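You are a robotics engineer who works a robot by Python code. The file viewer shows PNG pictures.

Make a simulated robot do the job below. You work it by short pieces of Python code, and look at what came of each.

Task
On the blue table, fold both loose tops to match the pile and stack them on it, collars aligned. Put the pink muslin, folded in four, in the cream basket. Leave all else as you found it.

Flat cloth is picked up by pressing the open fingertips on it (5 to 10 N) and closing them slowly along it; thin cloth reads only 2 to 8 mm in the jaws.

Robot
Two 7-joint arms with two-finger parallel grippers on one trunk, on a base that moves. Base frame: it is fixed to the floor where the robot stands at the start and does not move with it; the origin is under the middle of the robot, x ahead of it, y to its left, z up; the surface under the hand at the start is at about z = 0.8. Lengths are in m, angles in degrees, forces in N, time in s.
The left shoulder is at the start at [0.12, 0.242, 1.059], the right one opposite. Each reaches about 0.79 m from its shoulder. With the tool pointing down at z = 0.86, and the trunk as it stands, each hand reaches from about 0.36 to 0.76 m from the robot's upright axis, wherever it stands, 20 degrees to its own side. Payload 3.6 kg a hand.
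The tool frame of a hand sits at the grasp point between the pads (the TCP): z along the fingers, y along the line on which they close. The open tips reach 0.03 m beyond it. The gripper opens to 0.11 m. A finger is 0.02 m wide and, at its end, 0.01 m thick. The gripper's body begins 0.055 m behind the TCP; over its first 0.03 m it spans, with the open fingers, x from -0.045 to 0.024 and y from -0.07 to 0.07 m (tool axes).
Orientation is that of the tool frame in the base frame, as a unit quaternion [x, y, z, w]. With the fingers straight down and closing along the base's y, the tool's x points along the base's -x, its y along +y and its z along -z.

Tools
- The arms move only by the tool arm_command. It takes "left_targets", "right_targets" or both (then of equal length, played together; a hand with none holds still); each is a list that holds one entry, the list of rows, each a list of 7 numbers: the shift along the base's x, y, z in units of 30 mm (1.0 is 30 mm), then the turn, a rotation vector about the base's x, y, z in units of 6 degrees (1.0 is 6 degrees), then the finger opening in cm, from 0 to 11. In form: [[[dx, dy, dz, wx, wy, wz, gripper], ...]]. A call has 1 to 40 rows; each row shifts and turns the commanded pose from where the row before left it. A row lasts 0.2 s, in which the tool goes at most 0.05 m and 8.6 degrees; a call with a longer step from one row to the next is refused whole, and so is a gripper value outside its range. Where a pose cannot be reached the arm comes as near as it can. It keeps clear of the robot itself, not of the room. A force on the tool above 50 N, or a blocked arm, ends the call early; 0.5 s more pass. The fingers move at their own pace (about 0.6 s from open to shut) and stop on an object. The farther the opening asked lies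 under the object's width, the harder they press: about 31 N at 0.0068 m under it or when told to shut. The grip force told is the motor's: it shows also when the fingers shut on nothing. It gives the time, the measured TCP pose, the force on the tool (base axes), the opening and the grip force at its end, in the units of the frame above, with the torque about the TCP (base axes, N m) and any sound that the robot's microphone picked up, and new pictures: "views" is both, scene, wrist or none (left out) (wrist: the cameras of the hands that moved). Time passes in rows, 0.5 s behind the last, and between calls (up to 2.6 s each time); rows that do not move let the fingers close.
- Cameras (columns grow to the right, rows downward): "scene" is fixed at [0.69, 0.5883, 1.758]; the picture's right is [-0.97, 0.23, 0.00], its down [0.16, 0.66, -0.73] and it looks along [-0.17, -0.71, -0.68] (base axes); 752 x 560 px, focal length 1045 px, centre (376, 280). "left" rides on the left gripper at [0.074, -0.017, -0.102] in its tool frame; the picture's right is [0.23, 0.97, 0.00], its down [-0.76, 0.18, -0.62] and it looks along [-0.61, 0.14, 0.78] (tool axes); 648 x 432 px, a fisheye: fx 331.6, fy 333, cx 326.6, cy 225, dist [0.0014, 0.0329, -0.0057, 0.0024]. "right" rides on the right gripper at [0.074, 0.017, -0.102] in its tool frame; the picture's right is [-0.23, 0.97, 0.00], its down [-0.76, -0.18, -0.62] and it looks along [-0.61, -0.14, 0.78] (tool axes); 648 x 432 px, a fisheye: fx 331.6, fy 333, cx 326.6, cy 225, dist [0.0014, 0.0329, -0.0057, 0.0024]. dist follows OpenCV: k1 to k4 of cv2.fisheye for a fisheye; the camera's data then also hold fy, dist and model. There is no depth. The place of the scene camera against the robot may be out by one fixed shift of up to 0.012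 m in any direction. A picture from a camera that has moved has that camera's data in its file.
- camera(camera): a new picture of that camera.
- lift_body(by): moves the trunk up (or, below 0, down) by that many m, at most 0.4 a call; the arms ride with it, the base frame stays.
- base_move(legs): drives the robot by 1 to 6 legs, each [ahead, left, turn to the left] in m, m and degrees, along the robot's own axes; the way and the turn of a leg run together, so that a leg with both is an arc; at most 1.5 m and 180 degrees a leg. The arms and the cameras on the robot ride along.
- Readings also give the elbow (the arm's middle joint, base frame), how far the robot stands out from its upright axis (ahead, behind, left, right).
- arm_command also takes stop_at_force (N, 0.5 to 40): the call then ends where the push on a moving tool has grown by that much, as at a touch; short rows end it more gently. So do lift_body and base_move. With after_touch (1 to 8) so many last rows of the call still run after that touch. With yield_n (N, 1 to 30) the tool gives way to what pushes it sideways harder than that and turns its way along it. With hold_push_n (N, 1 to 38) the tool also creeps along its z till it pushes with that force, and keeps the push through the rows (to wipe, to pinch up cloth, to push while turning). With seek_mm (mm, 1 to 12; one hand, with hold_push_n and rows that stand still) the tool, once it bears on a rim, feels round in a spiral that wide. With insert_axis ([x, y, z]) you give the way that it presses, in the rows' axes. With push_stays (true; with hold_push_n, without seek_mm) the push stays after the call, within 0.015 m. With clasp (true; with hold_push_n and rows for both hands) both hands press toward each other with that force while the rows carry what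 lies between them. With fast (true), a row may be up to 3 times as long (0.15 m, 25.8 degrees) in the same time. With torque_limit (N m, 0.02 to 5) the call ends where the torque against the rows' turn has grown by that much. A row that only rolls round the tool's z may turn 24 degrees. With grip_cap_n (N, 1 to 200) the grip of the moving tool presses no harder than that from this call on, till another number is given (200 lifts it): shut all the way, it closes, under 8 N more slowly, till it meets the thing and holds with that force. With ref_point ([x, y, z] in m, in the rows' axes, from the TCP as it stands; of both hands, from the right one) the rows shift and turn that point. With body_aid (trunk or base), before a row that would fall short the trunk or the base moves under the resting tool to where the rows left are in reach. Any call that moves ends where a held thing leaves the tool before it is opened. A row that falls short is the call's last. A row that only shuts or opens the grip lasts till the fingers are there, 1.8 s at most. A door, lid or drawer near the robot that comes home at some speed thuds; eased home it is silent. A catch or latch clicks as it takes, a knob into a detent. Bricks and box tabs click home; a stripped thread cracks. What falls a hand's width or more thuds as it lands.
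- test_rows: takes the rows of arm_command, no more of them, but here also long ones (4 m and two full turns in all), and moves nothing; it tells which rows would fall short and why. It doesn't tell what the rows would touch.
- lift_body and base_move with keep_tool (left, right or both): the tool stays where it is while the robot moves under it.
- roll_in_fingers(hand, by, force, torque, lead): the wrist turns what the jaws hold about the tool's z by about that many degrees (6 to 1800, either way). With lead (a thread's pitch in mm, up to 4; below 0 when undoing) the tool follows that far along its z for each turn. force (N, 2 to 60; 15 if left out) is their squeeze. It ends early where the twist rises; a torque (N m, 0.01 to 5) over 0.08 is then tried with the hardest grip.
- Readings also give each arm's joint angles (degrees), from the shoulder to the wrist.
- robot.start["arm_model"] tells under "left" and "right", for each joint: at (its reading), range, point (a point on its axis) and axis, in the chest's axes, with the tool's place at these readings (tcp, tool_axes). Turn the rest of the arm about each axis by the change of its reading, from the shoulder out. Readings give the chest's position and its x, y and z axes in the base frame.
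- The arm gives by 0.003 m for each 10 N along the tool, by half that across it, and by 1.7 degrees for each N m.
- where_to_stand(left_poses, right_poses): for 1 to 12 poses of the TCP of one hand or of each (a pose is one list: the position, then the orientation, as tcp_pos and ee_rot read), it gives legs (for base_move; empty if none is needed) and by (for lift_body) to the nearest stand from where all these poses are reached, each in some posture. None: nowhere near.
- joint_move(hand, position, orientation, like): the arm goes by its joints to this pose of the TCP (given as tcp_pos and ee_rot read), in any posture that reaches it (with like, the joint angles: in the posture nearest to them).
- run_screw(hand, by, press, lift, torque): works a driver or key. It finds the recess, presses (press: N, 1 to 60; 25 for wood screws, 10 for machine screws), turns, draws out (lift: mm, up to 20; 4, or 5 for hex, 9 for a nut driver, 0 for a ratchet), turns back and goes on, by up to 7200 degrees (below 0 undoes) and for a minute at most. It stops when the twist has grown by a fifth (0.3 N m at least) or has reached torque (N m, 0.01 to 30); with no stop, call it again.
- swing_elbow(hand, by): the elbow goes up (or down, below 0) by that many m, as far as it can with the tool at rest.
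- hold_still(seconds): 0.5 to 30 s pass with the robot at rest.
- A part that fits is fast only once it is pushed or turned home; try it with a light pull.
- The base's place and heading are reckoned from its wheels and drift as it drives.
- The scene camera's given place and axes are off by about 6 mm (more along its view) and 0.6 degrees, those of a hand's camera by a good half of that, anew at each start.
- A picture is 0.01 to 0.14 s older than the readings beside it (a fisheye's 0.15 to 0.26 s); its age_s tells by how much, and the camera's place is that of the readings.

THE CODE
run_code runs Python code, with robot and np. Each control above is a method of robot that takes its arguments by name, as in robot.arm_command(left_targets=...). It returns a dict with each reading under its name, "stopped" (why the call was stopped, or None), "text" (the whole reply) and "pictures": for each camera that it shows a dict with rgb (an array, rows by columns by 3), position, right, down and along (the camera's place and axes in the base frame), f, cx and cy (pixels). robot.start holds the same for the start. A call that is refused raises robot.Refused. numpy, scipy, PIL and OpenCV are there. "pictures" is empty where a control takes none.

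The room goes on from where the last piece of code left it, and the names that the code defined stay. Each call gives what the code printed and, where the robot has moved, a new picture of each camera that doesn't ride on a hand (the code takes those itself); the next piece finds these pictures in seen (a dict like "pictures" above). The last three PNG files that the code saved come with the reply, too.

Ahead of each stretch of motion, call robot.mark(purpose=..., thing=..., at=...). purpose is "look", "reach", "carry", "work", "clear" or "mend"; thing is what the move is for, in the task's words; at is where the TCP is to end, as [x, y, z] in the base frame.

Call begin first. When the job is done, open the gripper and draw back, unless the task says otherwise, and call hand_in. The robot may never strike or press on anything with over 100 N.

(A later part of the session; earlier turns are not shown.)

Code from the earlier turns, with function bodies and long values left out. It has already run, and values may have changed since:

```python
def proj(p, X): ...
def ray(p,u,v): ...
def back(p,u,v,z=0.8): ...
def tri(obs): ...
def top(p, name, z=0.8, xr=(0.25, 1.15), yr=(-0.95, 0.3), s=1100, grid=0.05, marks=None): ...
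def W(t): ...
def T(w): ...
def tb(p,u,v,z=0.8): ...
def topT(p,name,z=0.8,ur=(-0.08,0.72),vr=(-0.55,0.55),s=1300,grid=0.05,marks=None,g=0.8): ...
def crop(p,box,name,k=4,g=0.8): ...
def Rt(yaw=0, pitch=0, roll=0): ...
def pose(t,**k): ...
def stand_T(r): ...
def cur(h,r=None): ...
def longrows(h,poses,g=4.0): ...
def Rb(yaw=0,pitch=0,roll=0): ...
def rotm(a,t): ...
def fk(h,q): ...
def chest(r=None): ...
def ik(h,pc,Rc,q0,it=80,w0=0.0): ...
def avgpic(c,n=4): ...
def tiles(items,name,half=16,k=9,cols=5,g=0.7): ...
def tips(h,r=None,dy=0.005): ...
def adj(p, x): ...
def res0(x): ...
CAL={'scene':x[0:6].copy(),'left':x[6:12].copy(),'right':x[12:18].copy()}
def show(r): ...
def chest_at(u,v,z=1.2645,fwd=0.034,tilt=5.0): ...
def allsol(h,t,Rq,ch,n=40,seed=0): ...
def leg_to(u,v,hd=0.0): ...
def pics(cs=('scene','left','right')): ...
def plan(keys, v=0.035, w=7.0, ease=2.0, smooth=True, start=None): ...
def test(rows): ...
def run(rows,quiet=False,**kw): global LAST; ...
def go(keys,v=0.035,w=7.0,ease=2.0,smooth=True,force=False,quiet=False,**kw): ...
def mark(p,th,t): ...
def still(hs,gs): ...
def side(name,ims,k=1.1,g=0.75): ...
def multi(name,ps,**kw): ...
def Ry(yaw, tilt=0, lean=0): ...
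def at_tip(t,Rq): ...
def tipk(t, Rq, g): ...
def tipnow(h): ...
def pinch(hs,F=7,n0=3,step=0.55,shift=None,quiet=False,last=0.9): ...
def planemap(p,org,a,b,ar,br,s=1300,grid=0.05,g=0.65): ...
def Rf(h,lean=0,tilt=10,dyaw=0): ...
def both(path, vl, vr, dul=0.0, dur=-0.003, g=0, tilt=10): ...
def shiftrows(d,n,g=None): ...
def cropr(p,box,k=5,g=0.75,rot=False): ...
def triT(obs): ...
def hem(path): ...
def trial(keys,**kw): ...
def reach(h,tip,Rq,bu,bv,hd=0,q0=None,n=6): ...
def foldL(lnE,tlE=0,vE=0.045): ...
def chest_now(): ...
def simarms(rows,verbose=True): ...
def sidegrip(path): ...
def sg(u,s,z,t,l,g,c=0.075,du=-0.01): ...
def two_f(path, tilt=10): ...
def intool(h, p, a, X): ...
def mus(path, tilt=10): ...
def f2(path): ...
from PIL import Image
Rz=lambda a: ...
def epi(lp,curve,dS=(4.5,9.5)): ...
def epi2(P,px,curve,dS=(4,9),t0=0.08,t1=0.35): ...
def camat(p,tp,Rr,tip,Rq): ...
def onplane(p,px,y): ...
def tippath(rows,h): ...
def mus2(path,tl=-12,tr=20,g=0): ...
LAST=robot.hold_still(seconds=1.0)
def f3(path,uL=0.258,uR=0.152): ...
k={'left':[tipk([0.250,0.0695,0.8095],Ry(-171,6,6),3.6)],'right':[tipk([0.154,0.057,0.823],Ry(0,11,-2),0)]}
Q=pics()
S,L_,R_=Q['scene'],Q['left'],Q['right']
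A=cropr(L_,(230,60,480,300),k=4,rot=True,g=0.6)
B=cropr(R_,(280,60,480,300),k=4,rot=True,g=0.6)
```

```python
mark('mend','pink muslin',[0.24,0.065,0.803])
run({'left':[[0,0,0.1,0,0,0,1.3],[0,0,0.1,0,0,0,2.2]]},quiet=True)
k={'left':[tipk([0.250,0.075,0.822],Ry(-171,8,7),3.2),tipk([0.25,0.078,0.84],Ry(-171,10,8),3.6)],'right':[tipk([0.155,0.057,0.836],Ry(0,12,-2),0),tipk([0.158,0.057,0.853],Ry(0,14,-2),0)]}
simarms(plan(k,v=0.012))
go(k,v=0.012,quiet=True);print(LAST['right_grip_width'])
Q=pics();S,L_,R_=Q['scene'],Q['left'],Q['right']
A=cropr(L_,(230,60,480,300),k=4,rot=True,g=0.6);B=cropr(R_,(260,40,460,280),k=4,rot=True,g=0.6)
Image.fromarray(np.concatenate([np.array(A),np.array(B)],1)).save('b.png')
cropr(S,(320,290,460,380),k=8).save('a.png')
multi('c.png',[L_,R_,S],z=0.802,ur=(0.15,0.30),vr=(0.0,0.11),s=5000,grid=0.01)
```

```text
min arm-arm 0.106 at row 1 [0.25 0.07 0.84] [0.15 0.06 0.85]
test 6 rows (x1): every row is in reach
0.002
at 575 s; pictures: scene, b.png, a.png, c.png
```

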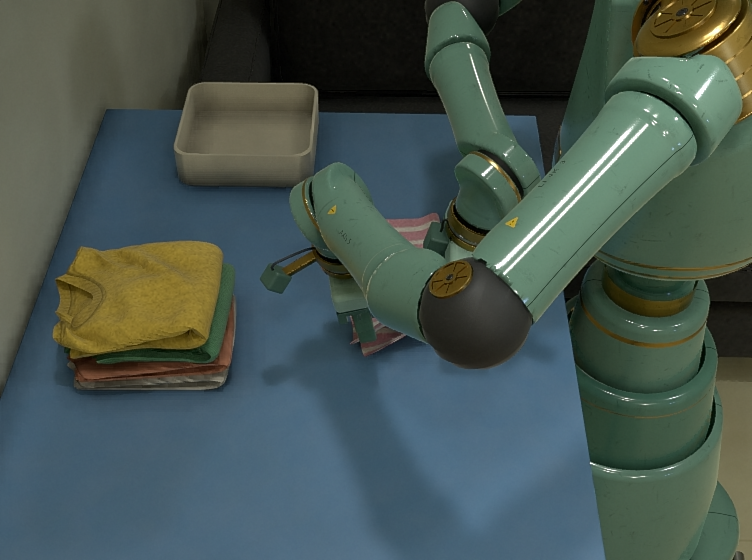

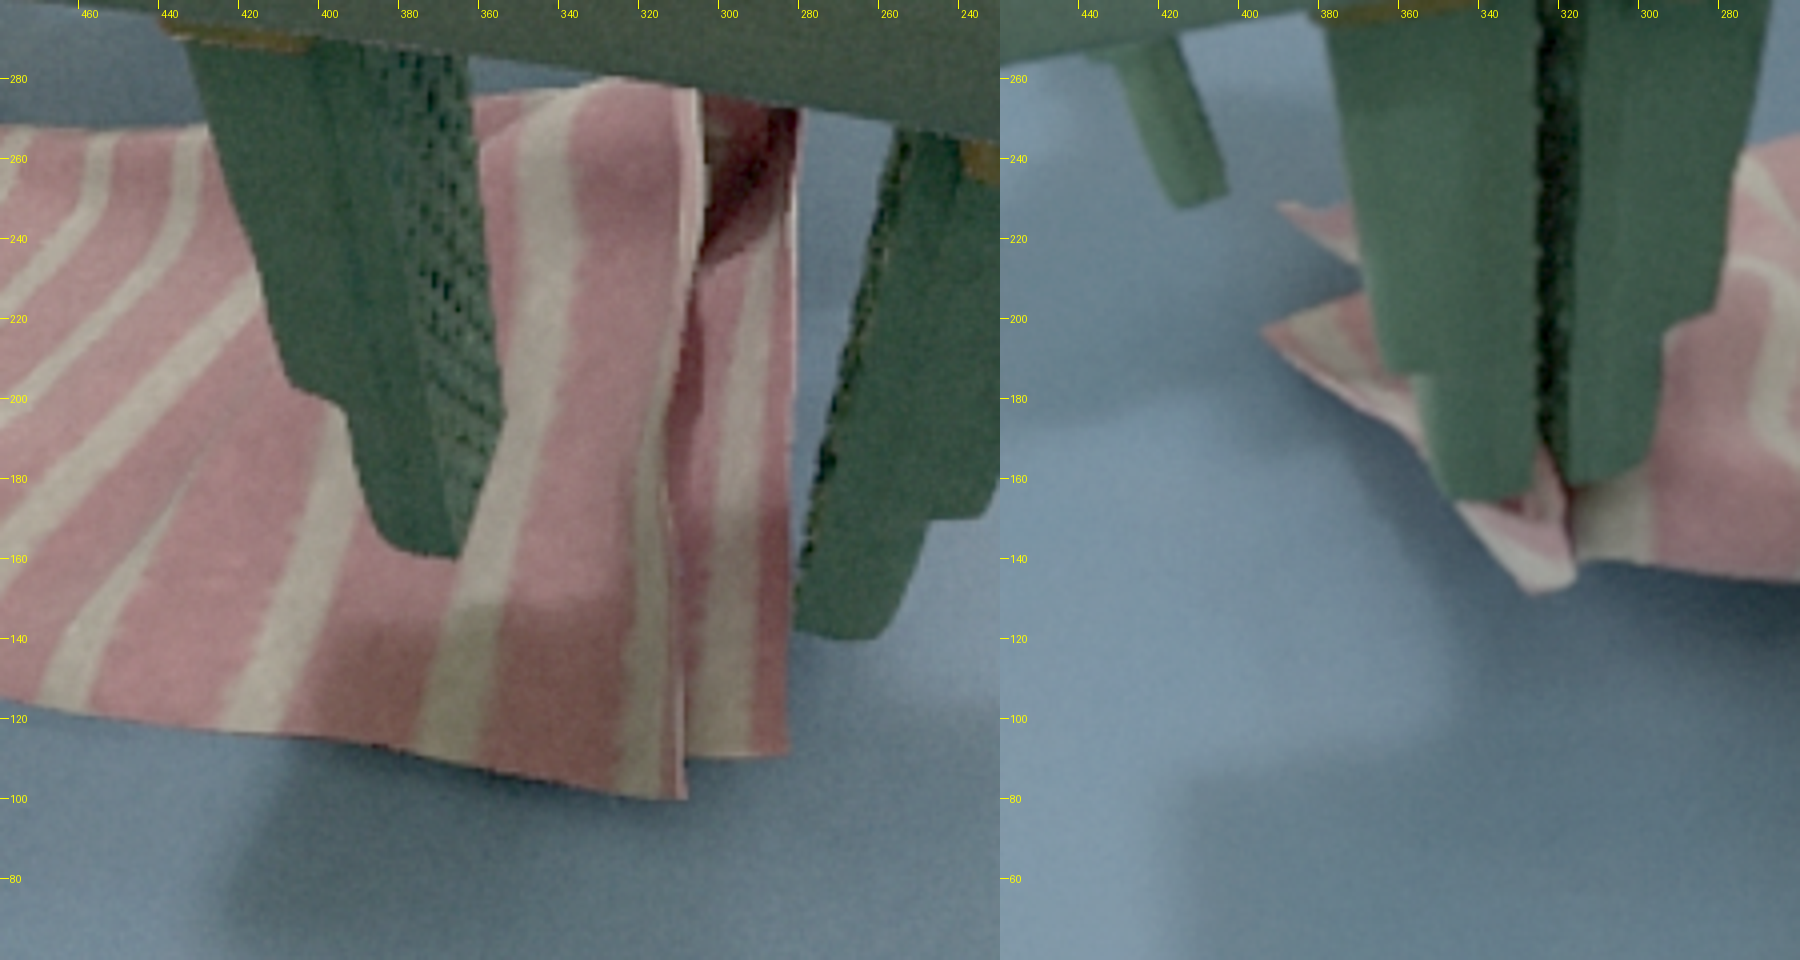

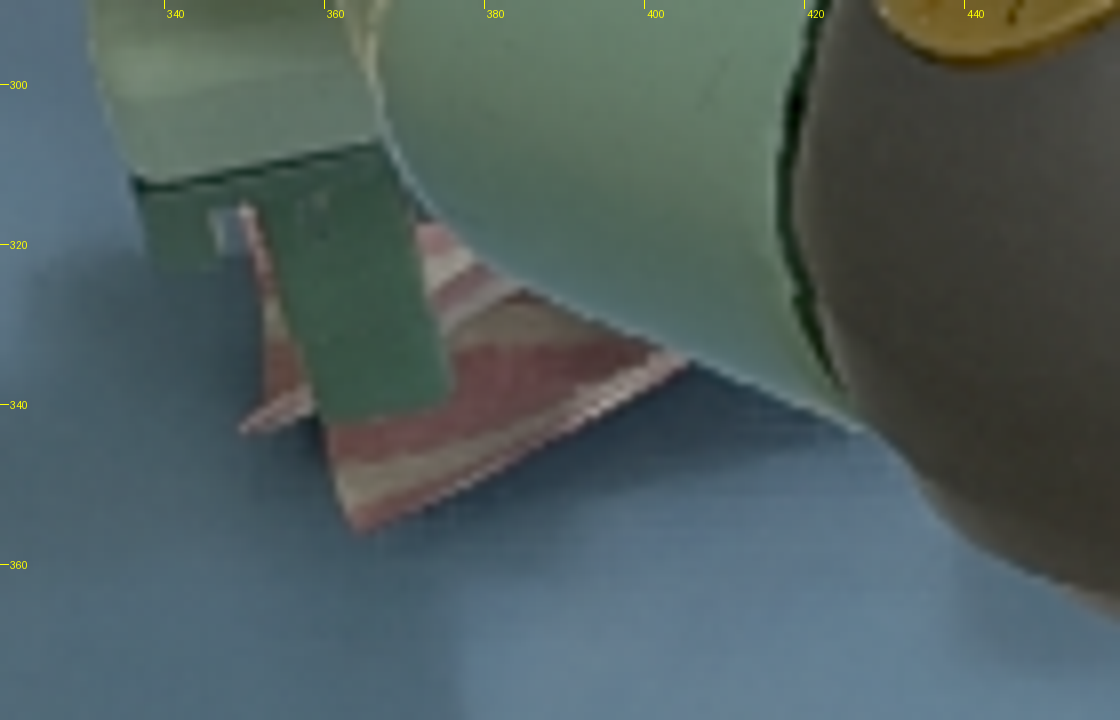

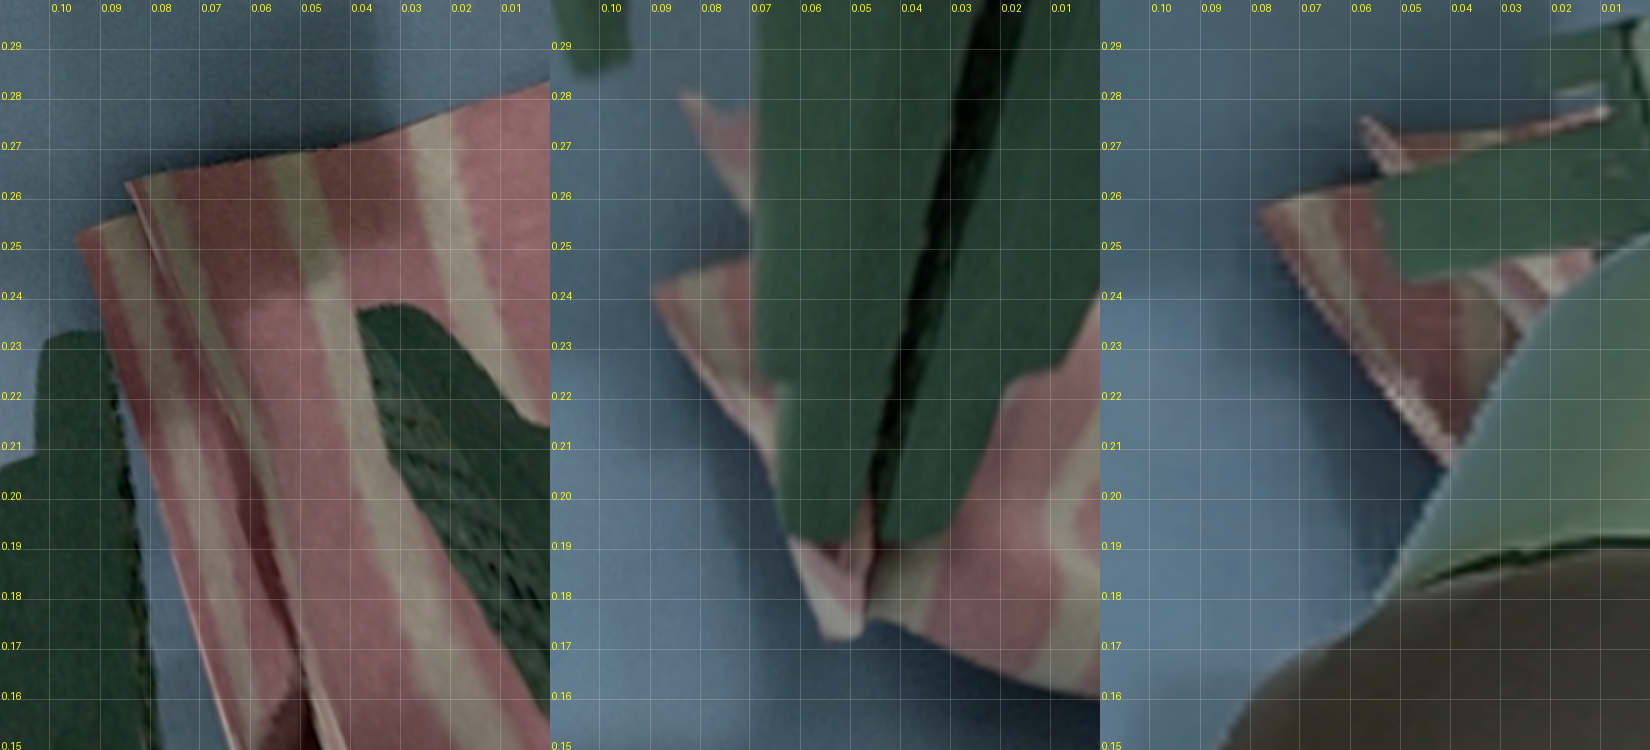

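```python
Rq=Ry(-169,14,9)
k={'left':[tipk([0.238,0.080,0.826],Rq,3.6),tipk([0.234,0.0765,0.811],Rq,3.6)]}
simarms(plan(k,v=0.012))
go(k,v=0.012,quiet=True)
Q=pics();S,L_,R_=Q['scene'],Q['left'],Q['right']
A=cropr(L_,(230,60,480,300),k=4,rot=True,g=0.6);B=cropr(R_,(260,40,460,280),k=4,rot=True,g=0.6)
Image.fromarray(np.concatenate([np.array(A),np.array(B)],1)).save('b.png')
cropr(S,(320,290,460,380),k=8).save('a.png')
```

```text
min arm-arm 0.100 at row 4 [0.24 0.09 0.85] [0.15 0.06 0.88]
test 5 rows (x1): every row is in reach
at 577 s; pictures: scene, b.png, a.png
```

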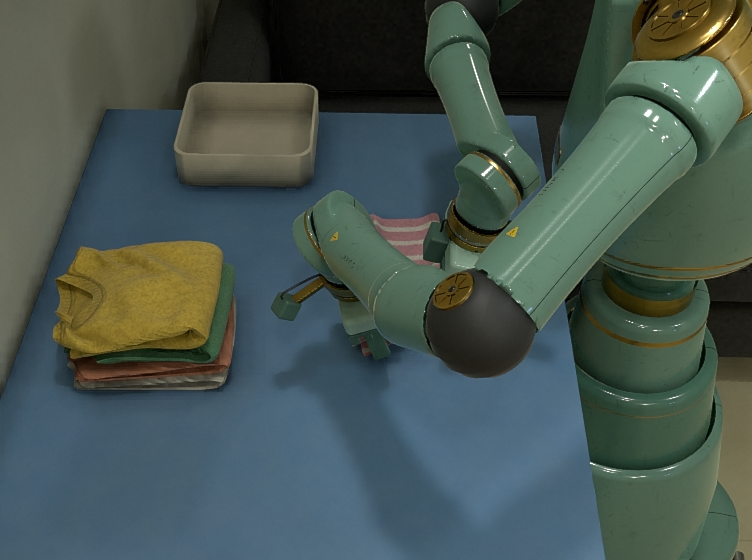

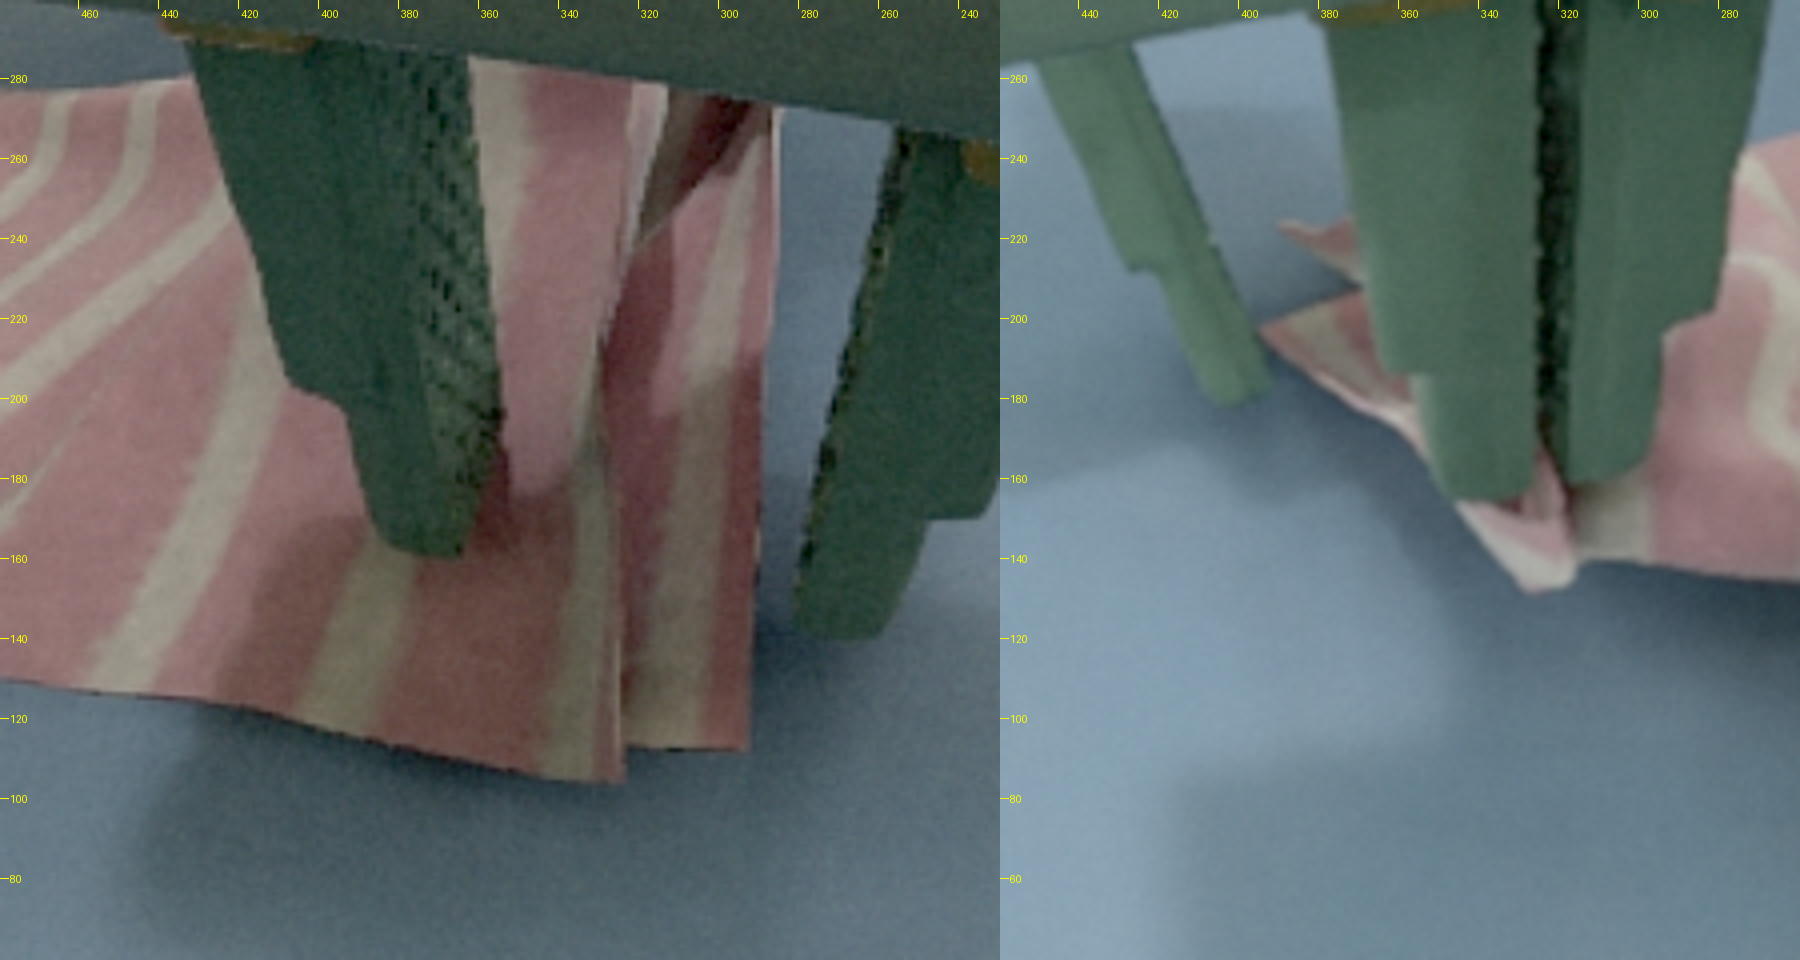

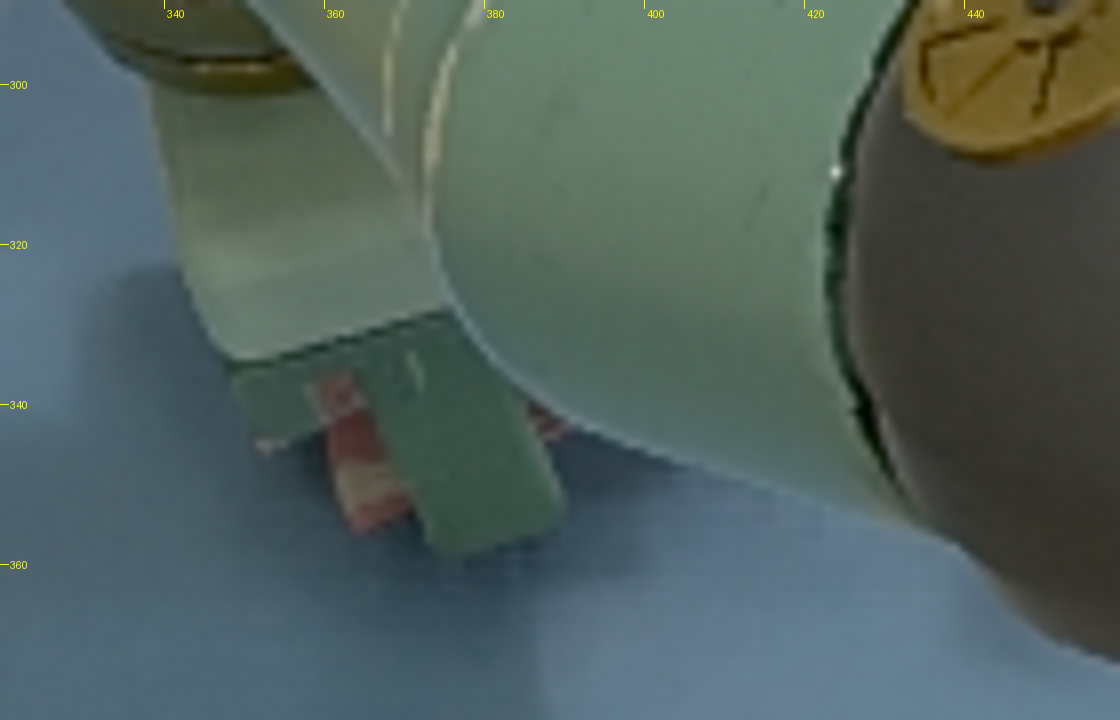

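```python
r=pinch(['left'],F=5,n0=2,quiet=True)
Q=pics();S,L_,R_=Q['scene'],Q['left'],Q['right']
A=cropr(L_,(230,60,480,300),k=4,rot=True,g=0.6);B=cropr(R_,(260,40,460,280),k=4,rot=True,g=0.6)
Image.fromarray(np.concatenate([np.array(A),np.array(B)],1)).save('b.png')
cropr(S,(320,290,460,380),k=8).save('a.png')
```

```text
{'left': (0.0023, 14.9, array([0.2321, 0.0743, 0.8031]))}
at 584 s; pictures: scene, b.png, a.png
```

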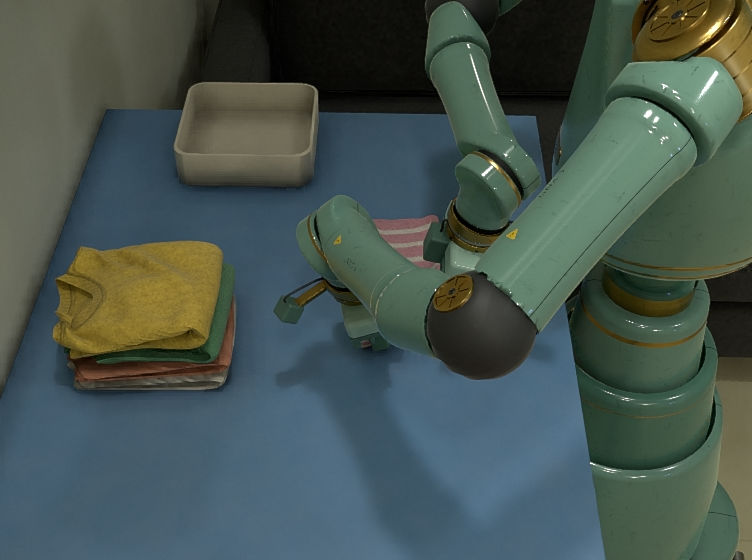

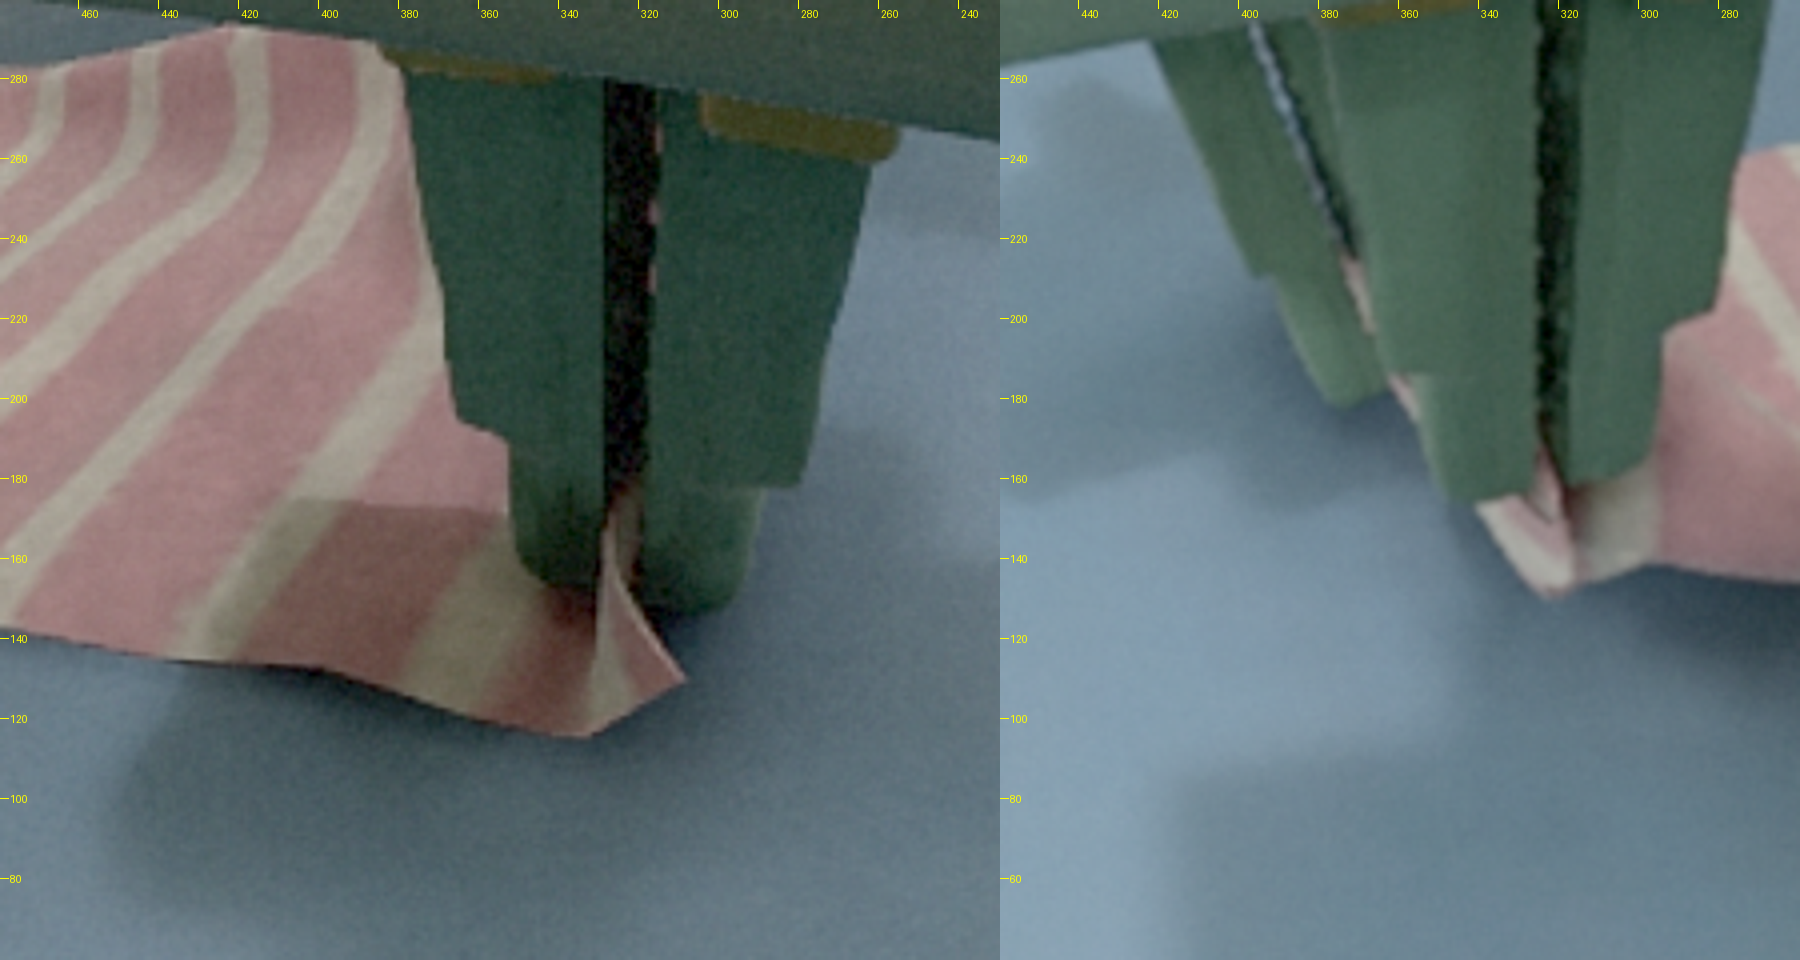

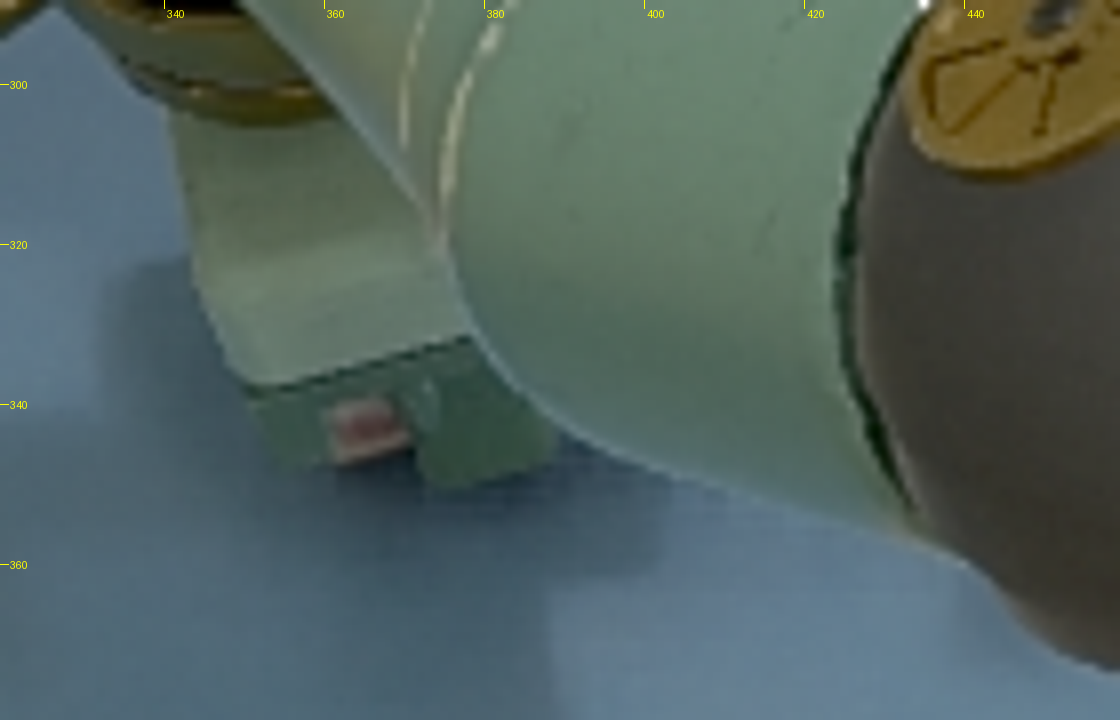

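```python
mark('work','pink muslin',[0.25,-0.15,0.818])
k={'left':[tipk([0.243,0.058,0.858],Ry(-174,7,7),0)],'right':[tipk([0.154,0.046,0.860],Ry(4,12,-4),0)]}
simarms(plan(k,v=0.015))
go(k,v=0.015,quiet=True);print(LAST['left_grip_width'],LAST['right_grip_width'])
Q=pics();S,L_,R_=Q['scene'],Q['left'],Q['right']
A=cropr(L_,(230,40,648,300),k=2,rot=True,g=0.6);B=cropr(R_,(40,40,458,300),k=2,rot=True,g=0.6)
Image.fromarray(np.concatenate([np.array(A),np.array(B)],1)).save('b.png')
multi('c.png',[L_,R_],z=0.803,ur=(0.12,0.32),vr=(-0.22,0.11),s=2500)
cropr(S,(320,190,460,380),k=5).save('a.png')
```

```text
min arm-arm 0.098 at row 3 [0.24 0.07 0.87] [0.15 0.05 0.89]
test 6 rows (x1): every row is in reach
0.0023 0.002
at 586 s; pictures: scene, b.png, c.png, a.png
```

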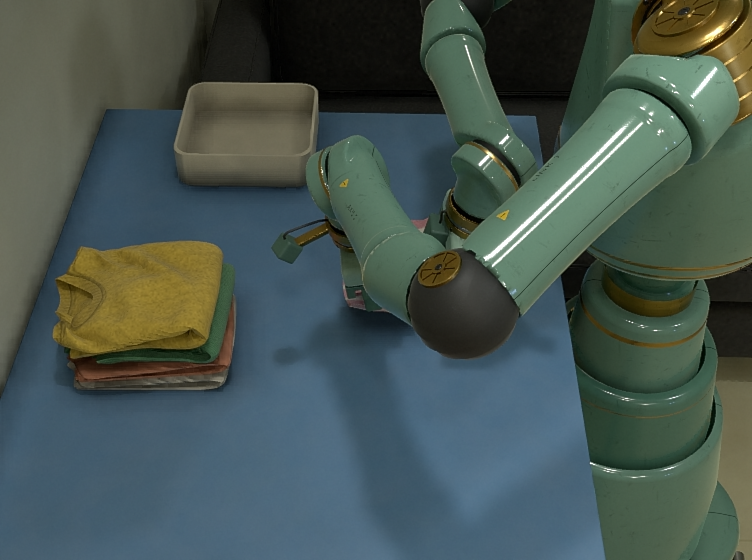

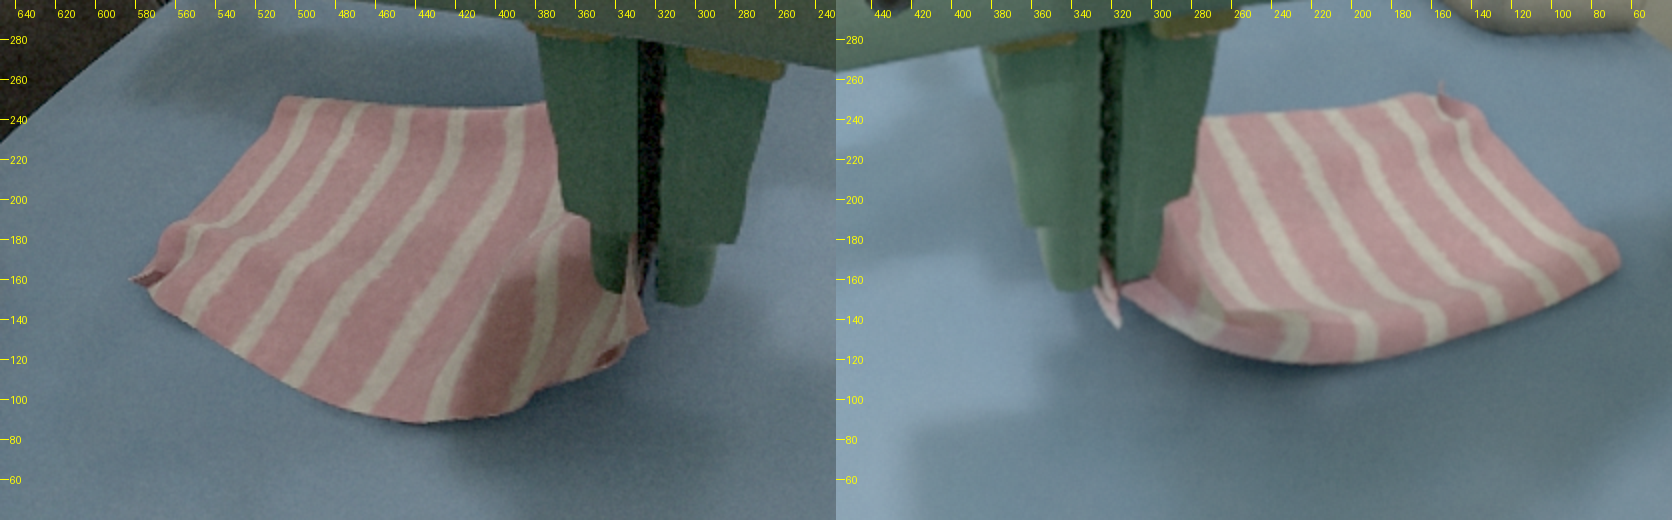

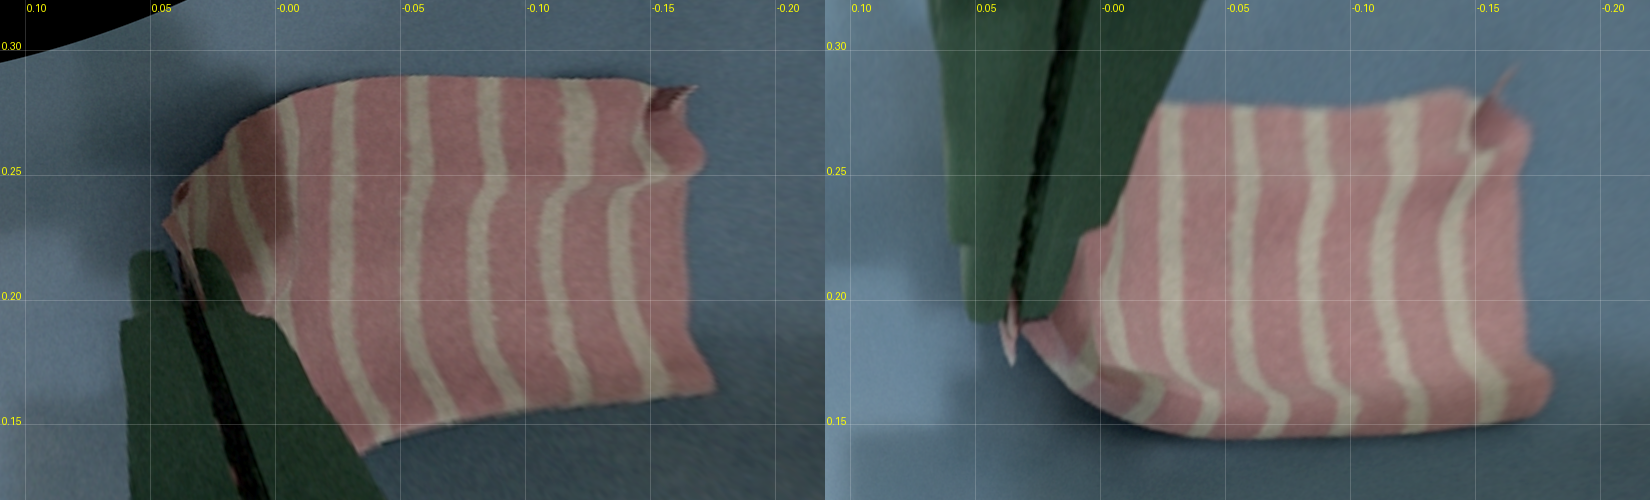

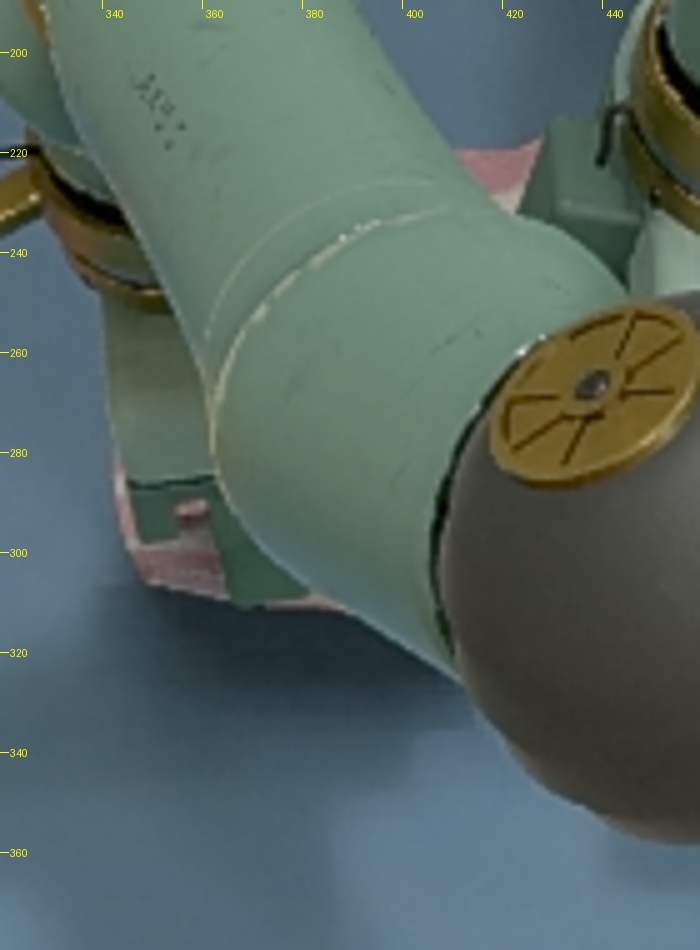

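```python
def f4(path):
    return {'left':[tipk([ur+0.089,vl,z],Ry(-177,6,-ln),g) for ur,vl,vr,z,ln,g in path],'right':[tipk([ur,vr,z],Ry(3,12,ln+2),g) for ur,vl,vr,z,ln,g in path]}
pathC=[(0.155,0.018,0.009,0.892,-3,0),(0.157,-0.038,-0.046,0.903,8,0),(0.161,-0.093,-0.101,0.888,18,0),(0.164,-0.133,-0.141,0.854,26,0),(0.165,-0.147,-0.155,0.826,30,0)]
k=f4(pathC);simarms(plan(k,v=0.018))
go(k,v=0.018,quiet=True);print(LAST['left_grip_width'],LAST['right_grip_width'])
Q=pics();S,L_,R_=Q['scene'],Q['left'],Q['right']
A=cropr(L_,(40,20,500,300),k=2,rot=True,g=0.6);B=cropr(R_,(150,20,610,300),k=2,rot=True,g=0.6)
Image.fromarray(np.concatenate([np.array(A),np.array(B)],1)).save('b.png')
multi('c.png',[L_,R_,S],z=0.803,ur=(0.12,0.32),vr=(-0.21,0.0),s=2500)
```

```text
min arm-arm 0.097 at row 18 [ 0.26 -0.16  0.85] [ 0.16 -0.17  0.85]
test 18 rows (x1): every row is in reach
0.0023 0.002
at 590 s; pictures: scene, b.png, c.png
```

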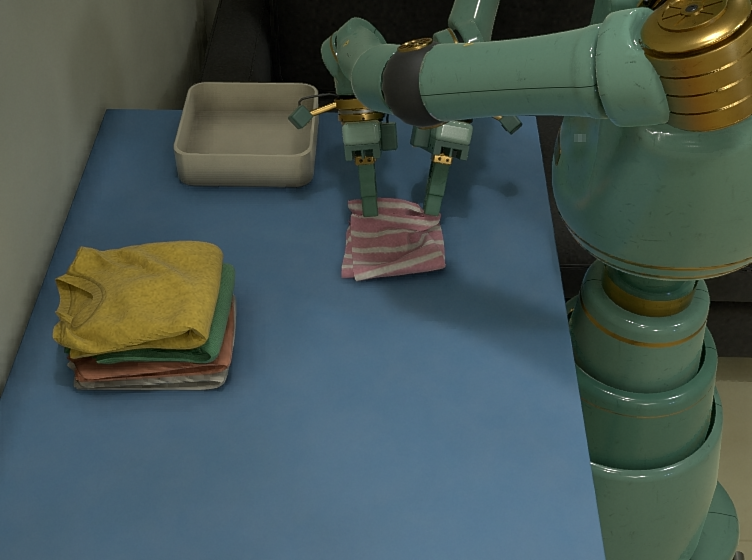

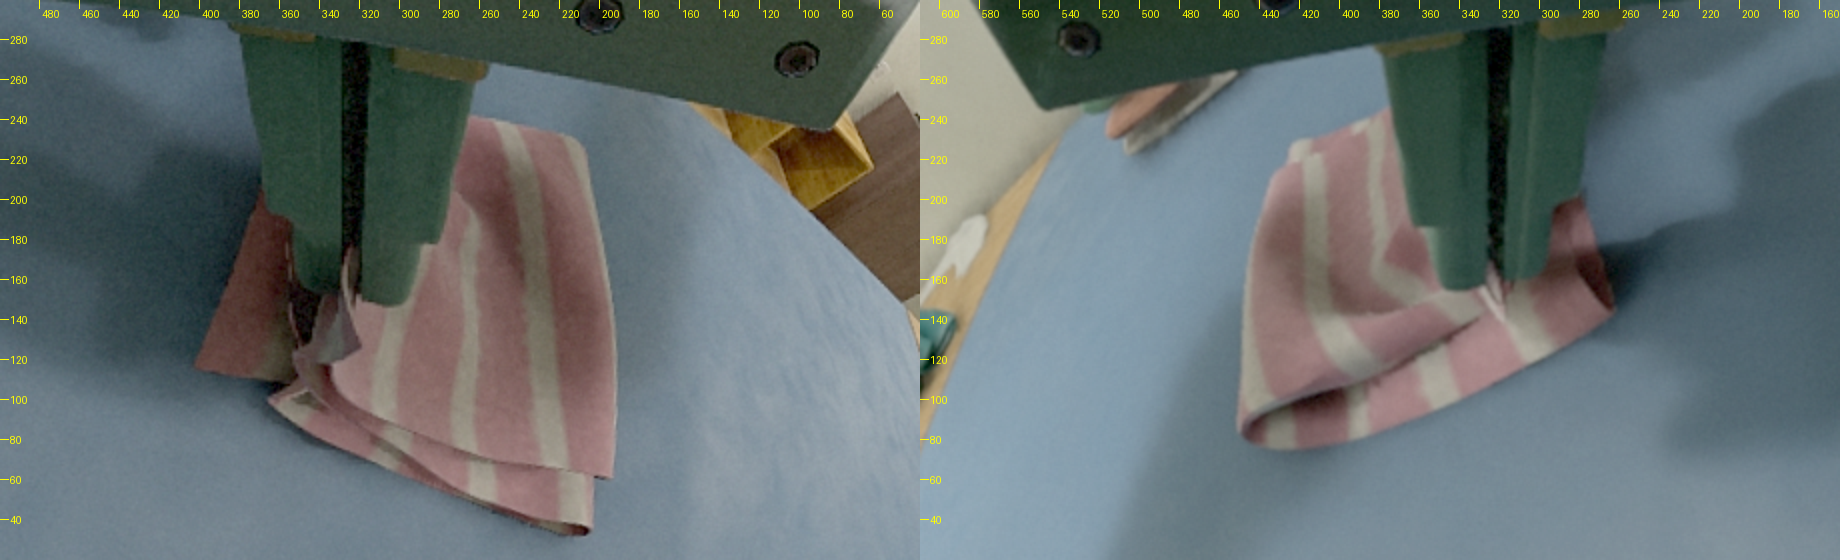

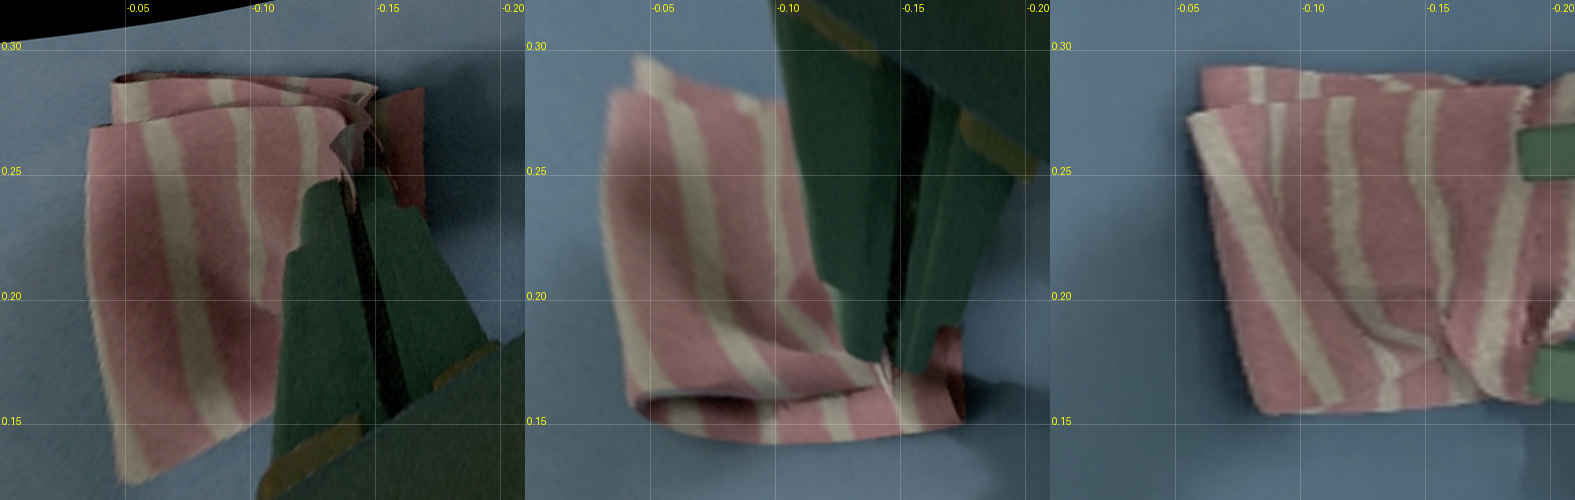

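```python
k={'left':[tipk([0.252,-0.155,0.821],Ry(-177,6,-30),0)],'right':[tipk([0.160,-0.164,0.820],Ry(3,12,32),0)]}
rows=plan(k,v=0.008,ease=1)
for h in rows: rows[h]+= [[0,0,0,0,0,0,1.3],[0,0,0,0,0,0,1.3]]
print(test(rows))
mark('clear','pink muslin',[0.252,-0.17,0.86])
run(rows,quiet=True)
k={'left':[tipk([0.252,-0.166,0.836],Ry(-177,6,-27),1.3),tipk([0.255,-0.16,0.875],Ry(-172,6,-15),1.3),tipk([0.26,-0.06,0.93],Ry(-140,8,0),1.3),tipk([0.25,0.09,0.96],Ry(-100,10,0),1.3)],
   'right':[tipk([0.160,-0.176,0.835],Ry(3,12,30),1.3),tipk([0.158,-0.178,0.87],Ry(10,12,20),1.8),tipk([0.155,-0.15,0.885],Ry(50,10,5),3.0),tipk([0.155,-0.115,0.865],Rf('right',5,8),3.8)]}
rows=plan(k,v=0.03);simarms(rows);test(rows)
for ln in (-15,-5,0,5,10):
    print(ln,reach('right',[0.49,-0.332,0.82],Rf('right',ln,8),-0.13,-0.097,-5.7))
```

```text
test 5 rows (x1): every row is in reach
True
min arm-arm 0.101 at row 1 [ 0.26 -0.18  0.85] [ 0.16 -0.19  0.85]
test 16 rows (x1): every row is in reach
-15 (array([  74.,   -3.,  -91.,    2.,  129., -100.,  -62.]), np.float64(0.086))
-5 (array([ 73.,  -3., -88.,   2., 121., -88., -68.]), np.float64(0.0509))
0 (array([ 73.,  -3., -86.,   2., 117., -81., -71.]), np.float64(0.0331))
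5 (array([ 73.,  -3., -85.,   2., 113., -75., -73.]), np.float64(0.0151))
10 (array([ 73.,   9., -93.,  25., 111., -66., -62.]), np.float64(0.0001))
at 596 s; pictures: scene
```

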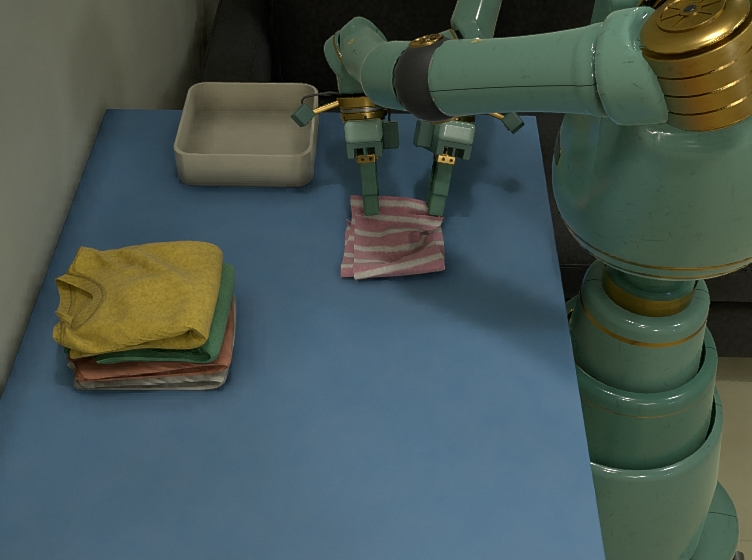

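```python
k={'left':[tipk([0.252,-0.166,0.836],Ry(-177,6,-27),1.3),tipk([0.255,-0.16,0.875],Ry(-172,6,-15),1.3),tipk([0.26,-0.06,0.92],Ry(-140,8,0),1.3),tipk([0.235,0.08,0.93],Ry(-95,10,0),1.3)],
   'right':[tipk([0.160,-0.176,0.835],Ry(3,12,30),1.3),tipk([0.158,-0.178,0.87],Ry(10,12,20),1.8),tipk([0.155,-0.15,0.885],Ry(50,10,5),3.0),tipk([0.155,-0.115,0.865],Rf('right',5,8),3.8)]}
mark('reach','pink muslin',[0.158,-0.11,0.81])
go(k,v=0.03,quiet=True)
Q={c:adj(avgpic(c,3),CAL[c]) for c in ('scene','left','right')};S,L_,R_=Q['scene'],Q['left'],Q['right']
A=cropr(L_,(200,100,460,300),k=3,rot=True,g=0.6);B=cropr(R_,(100,0,460,300),k=2,rot=True,g=0.6)
Image.fromarray(np.concatenate([np.array(A),np.array(B)],1)).save('b.png')
multi('c.png',[L_,R_,S],z=0.806,ur=(0.11,0.32),vr=(-0.21,0.0),s=2500)
cropr(S,(325,180,465,300),k=7).save('a.png')
```

```text
test 17 rows (x1): every row is in reach
at 600 s; pictures: scene, b.png, c.png, a.png
```

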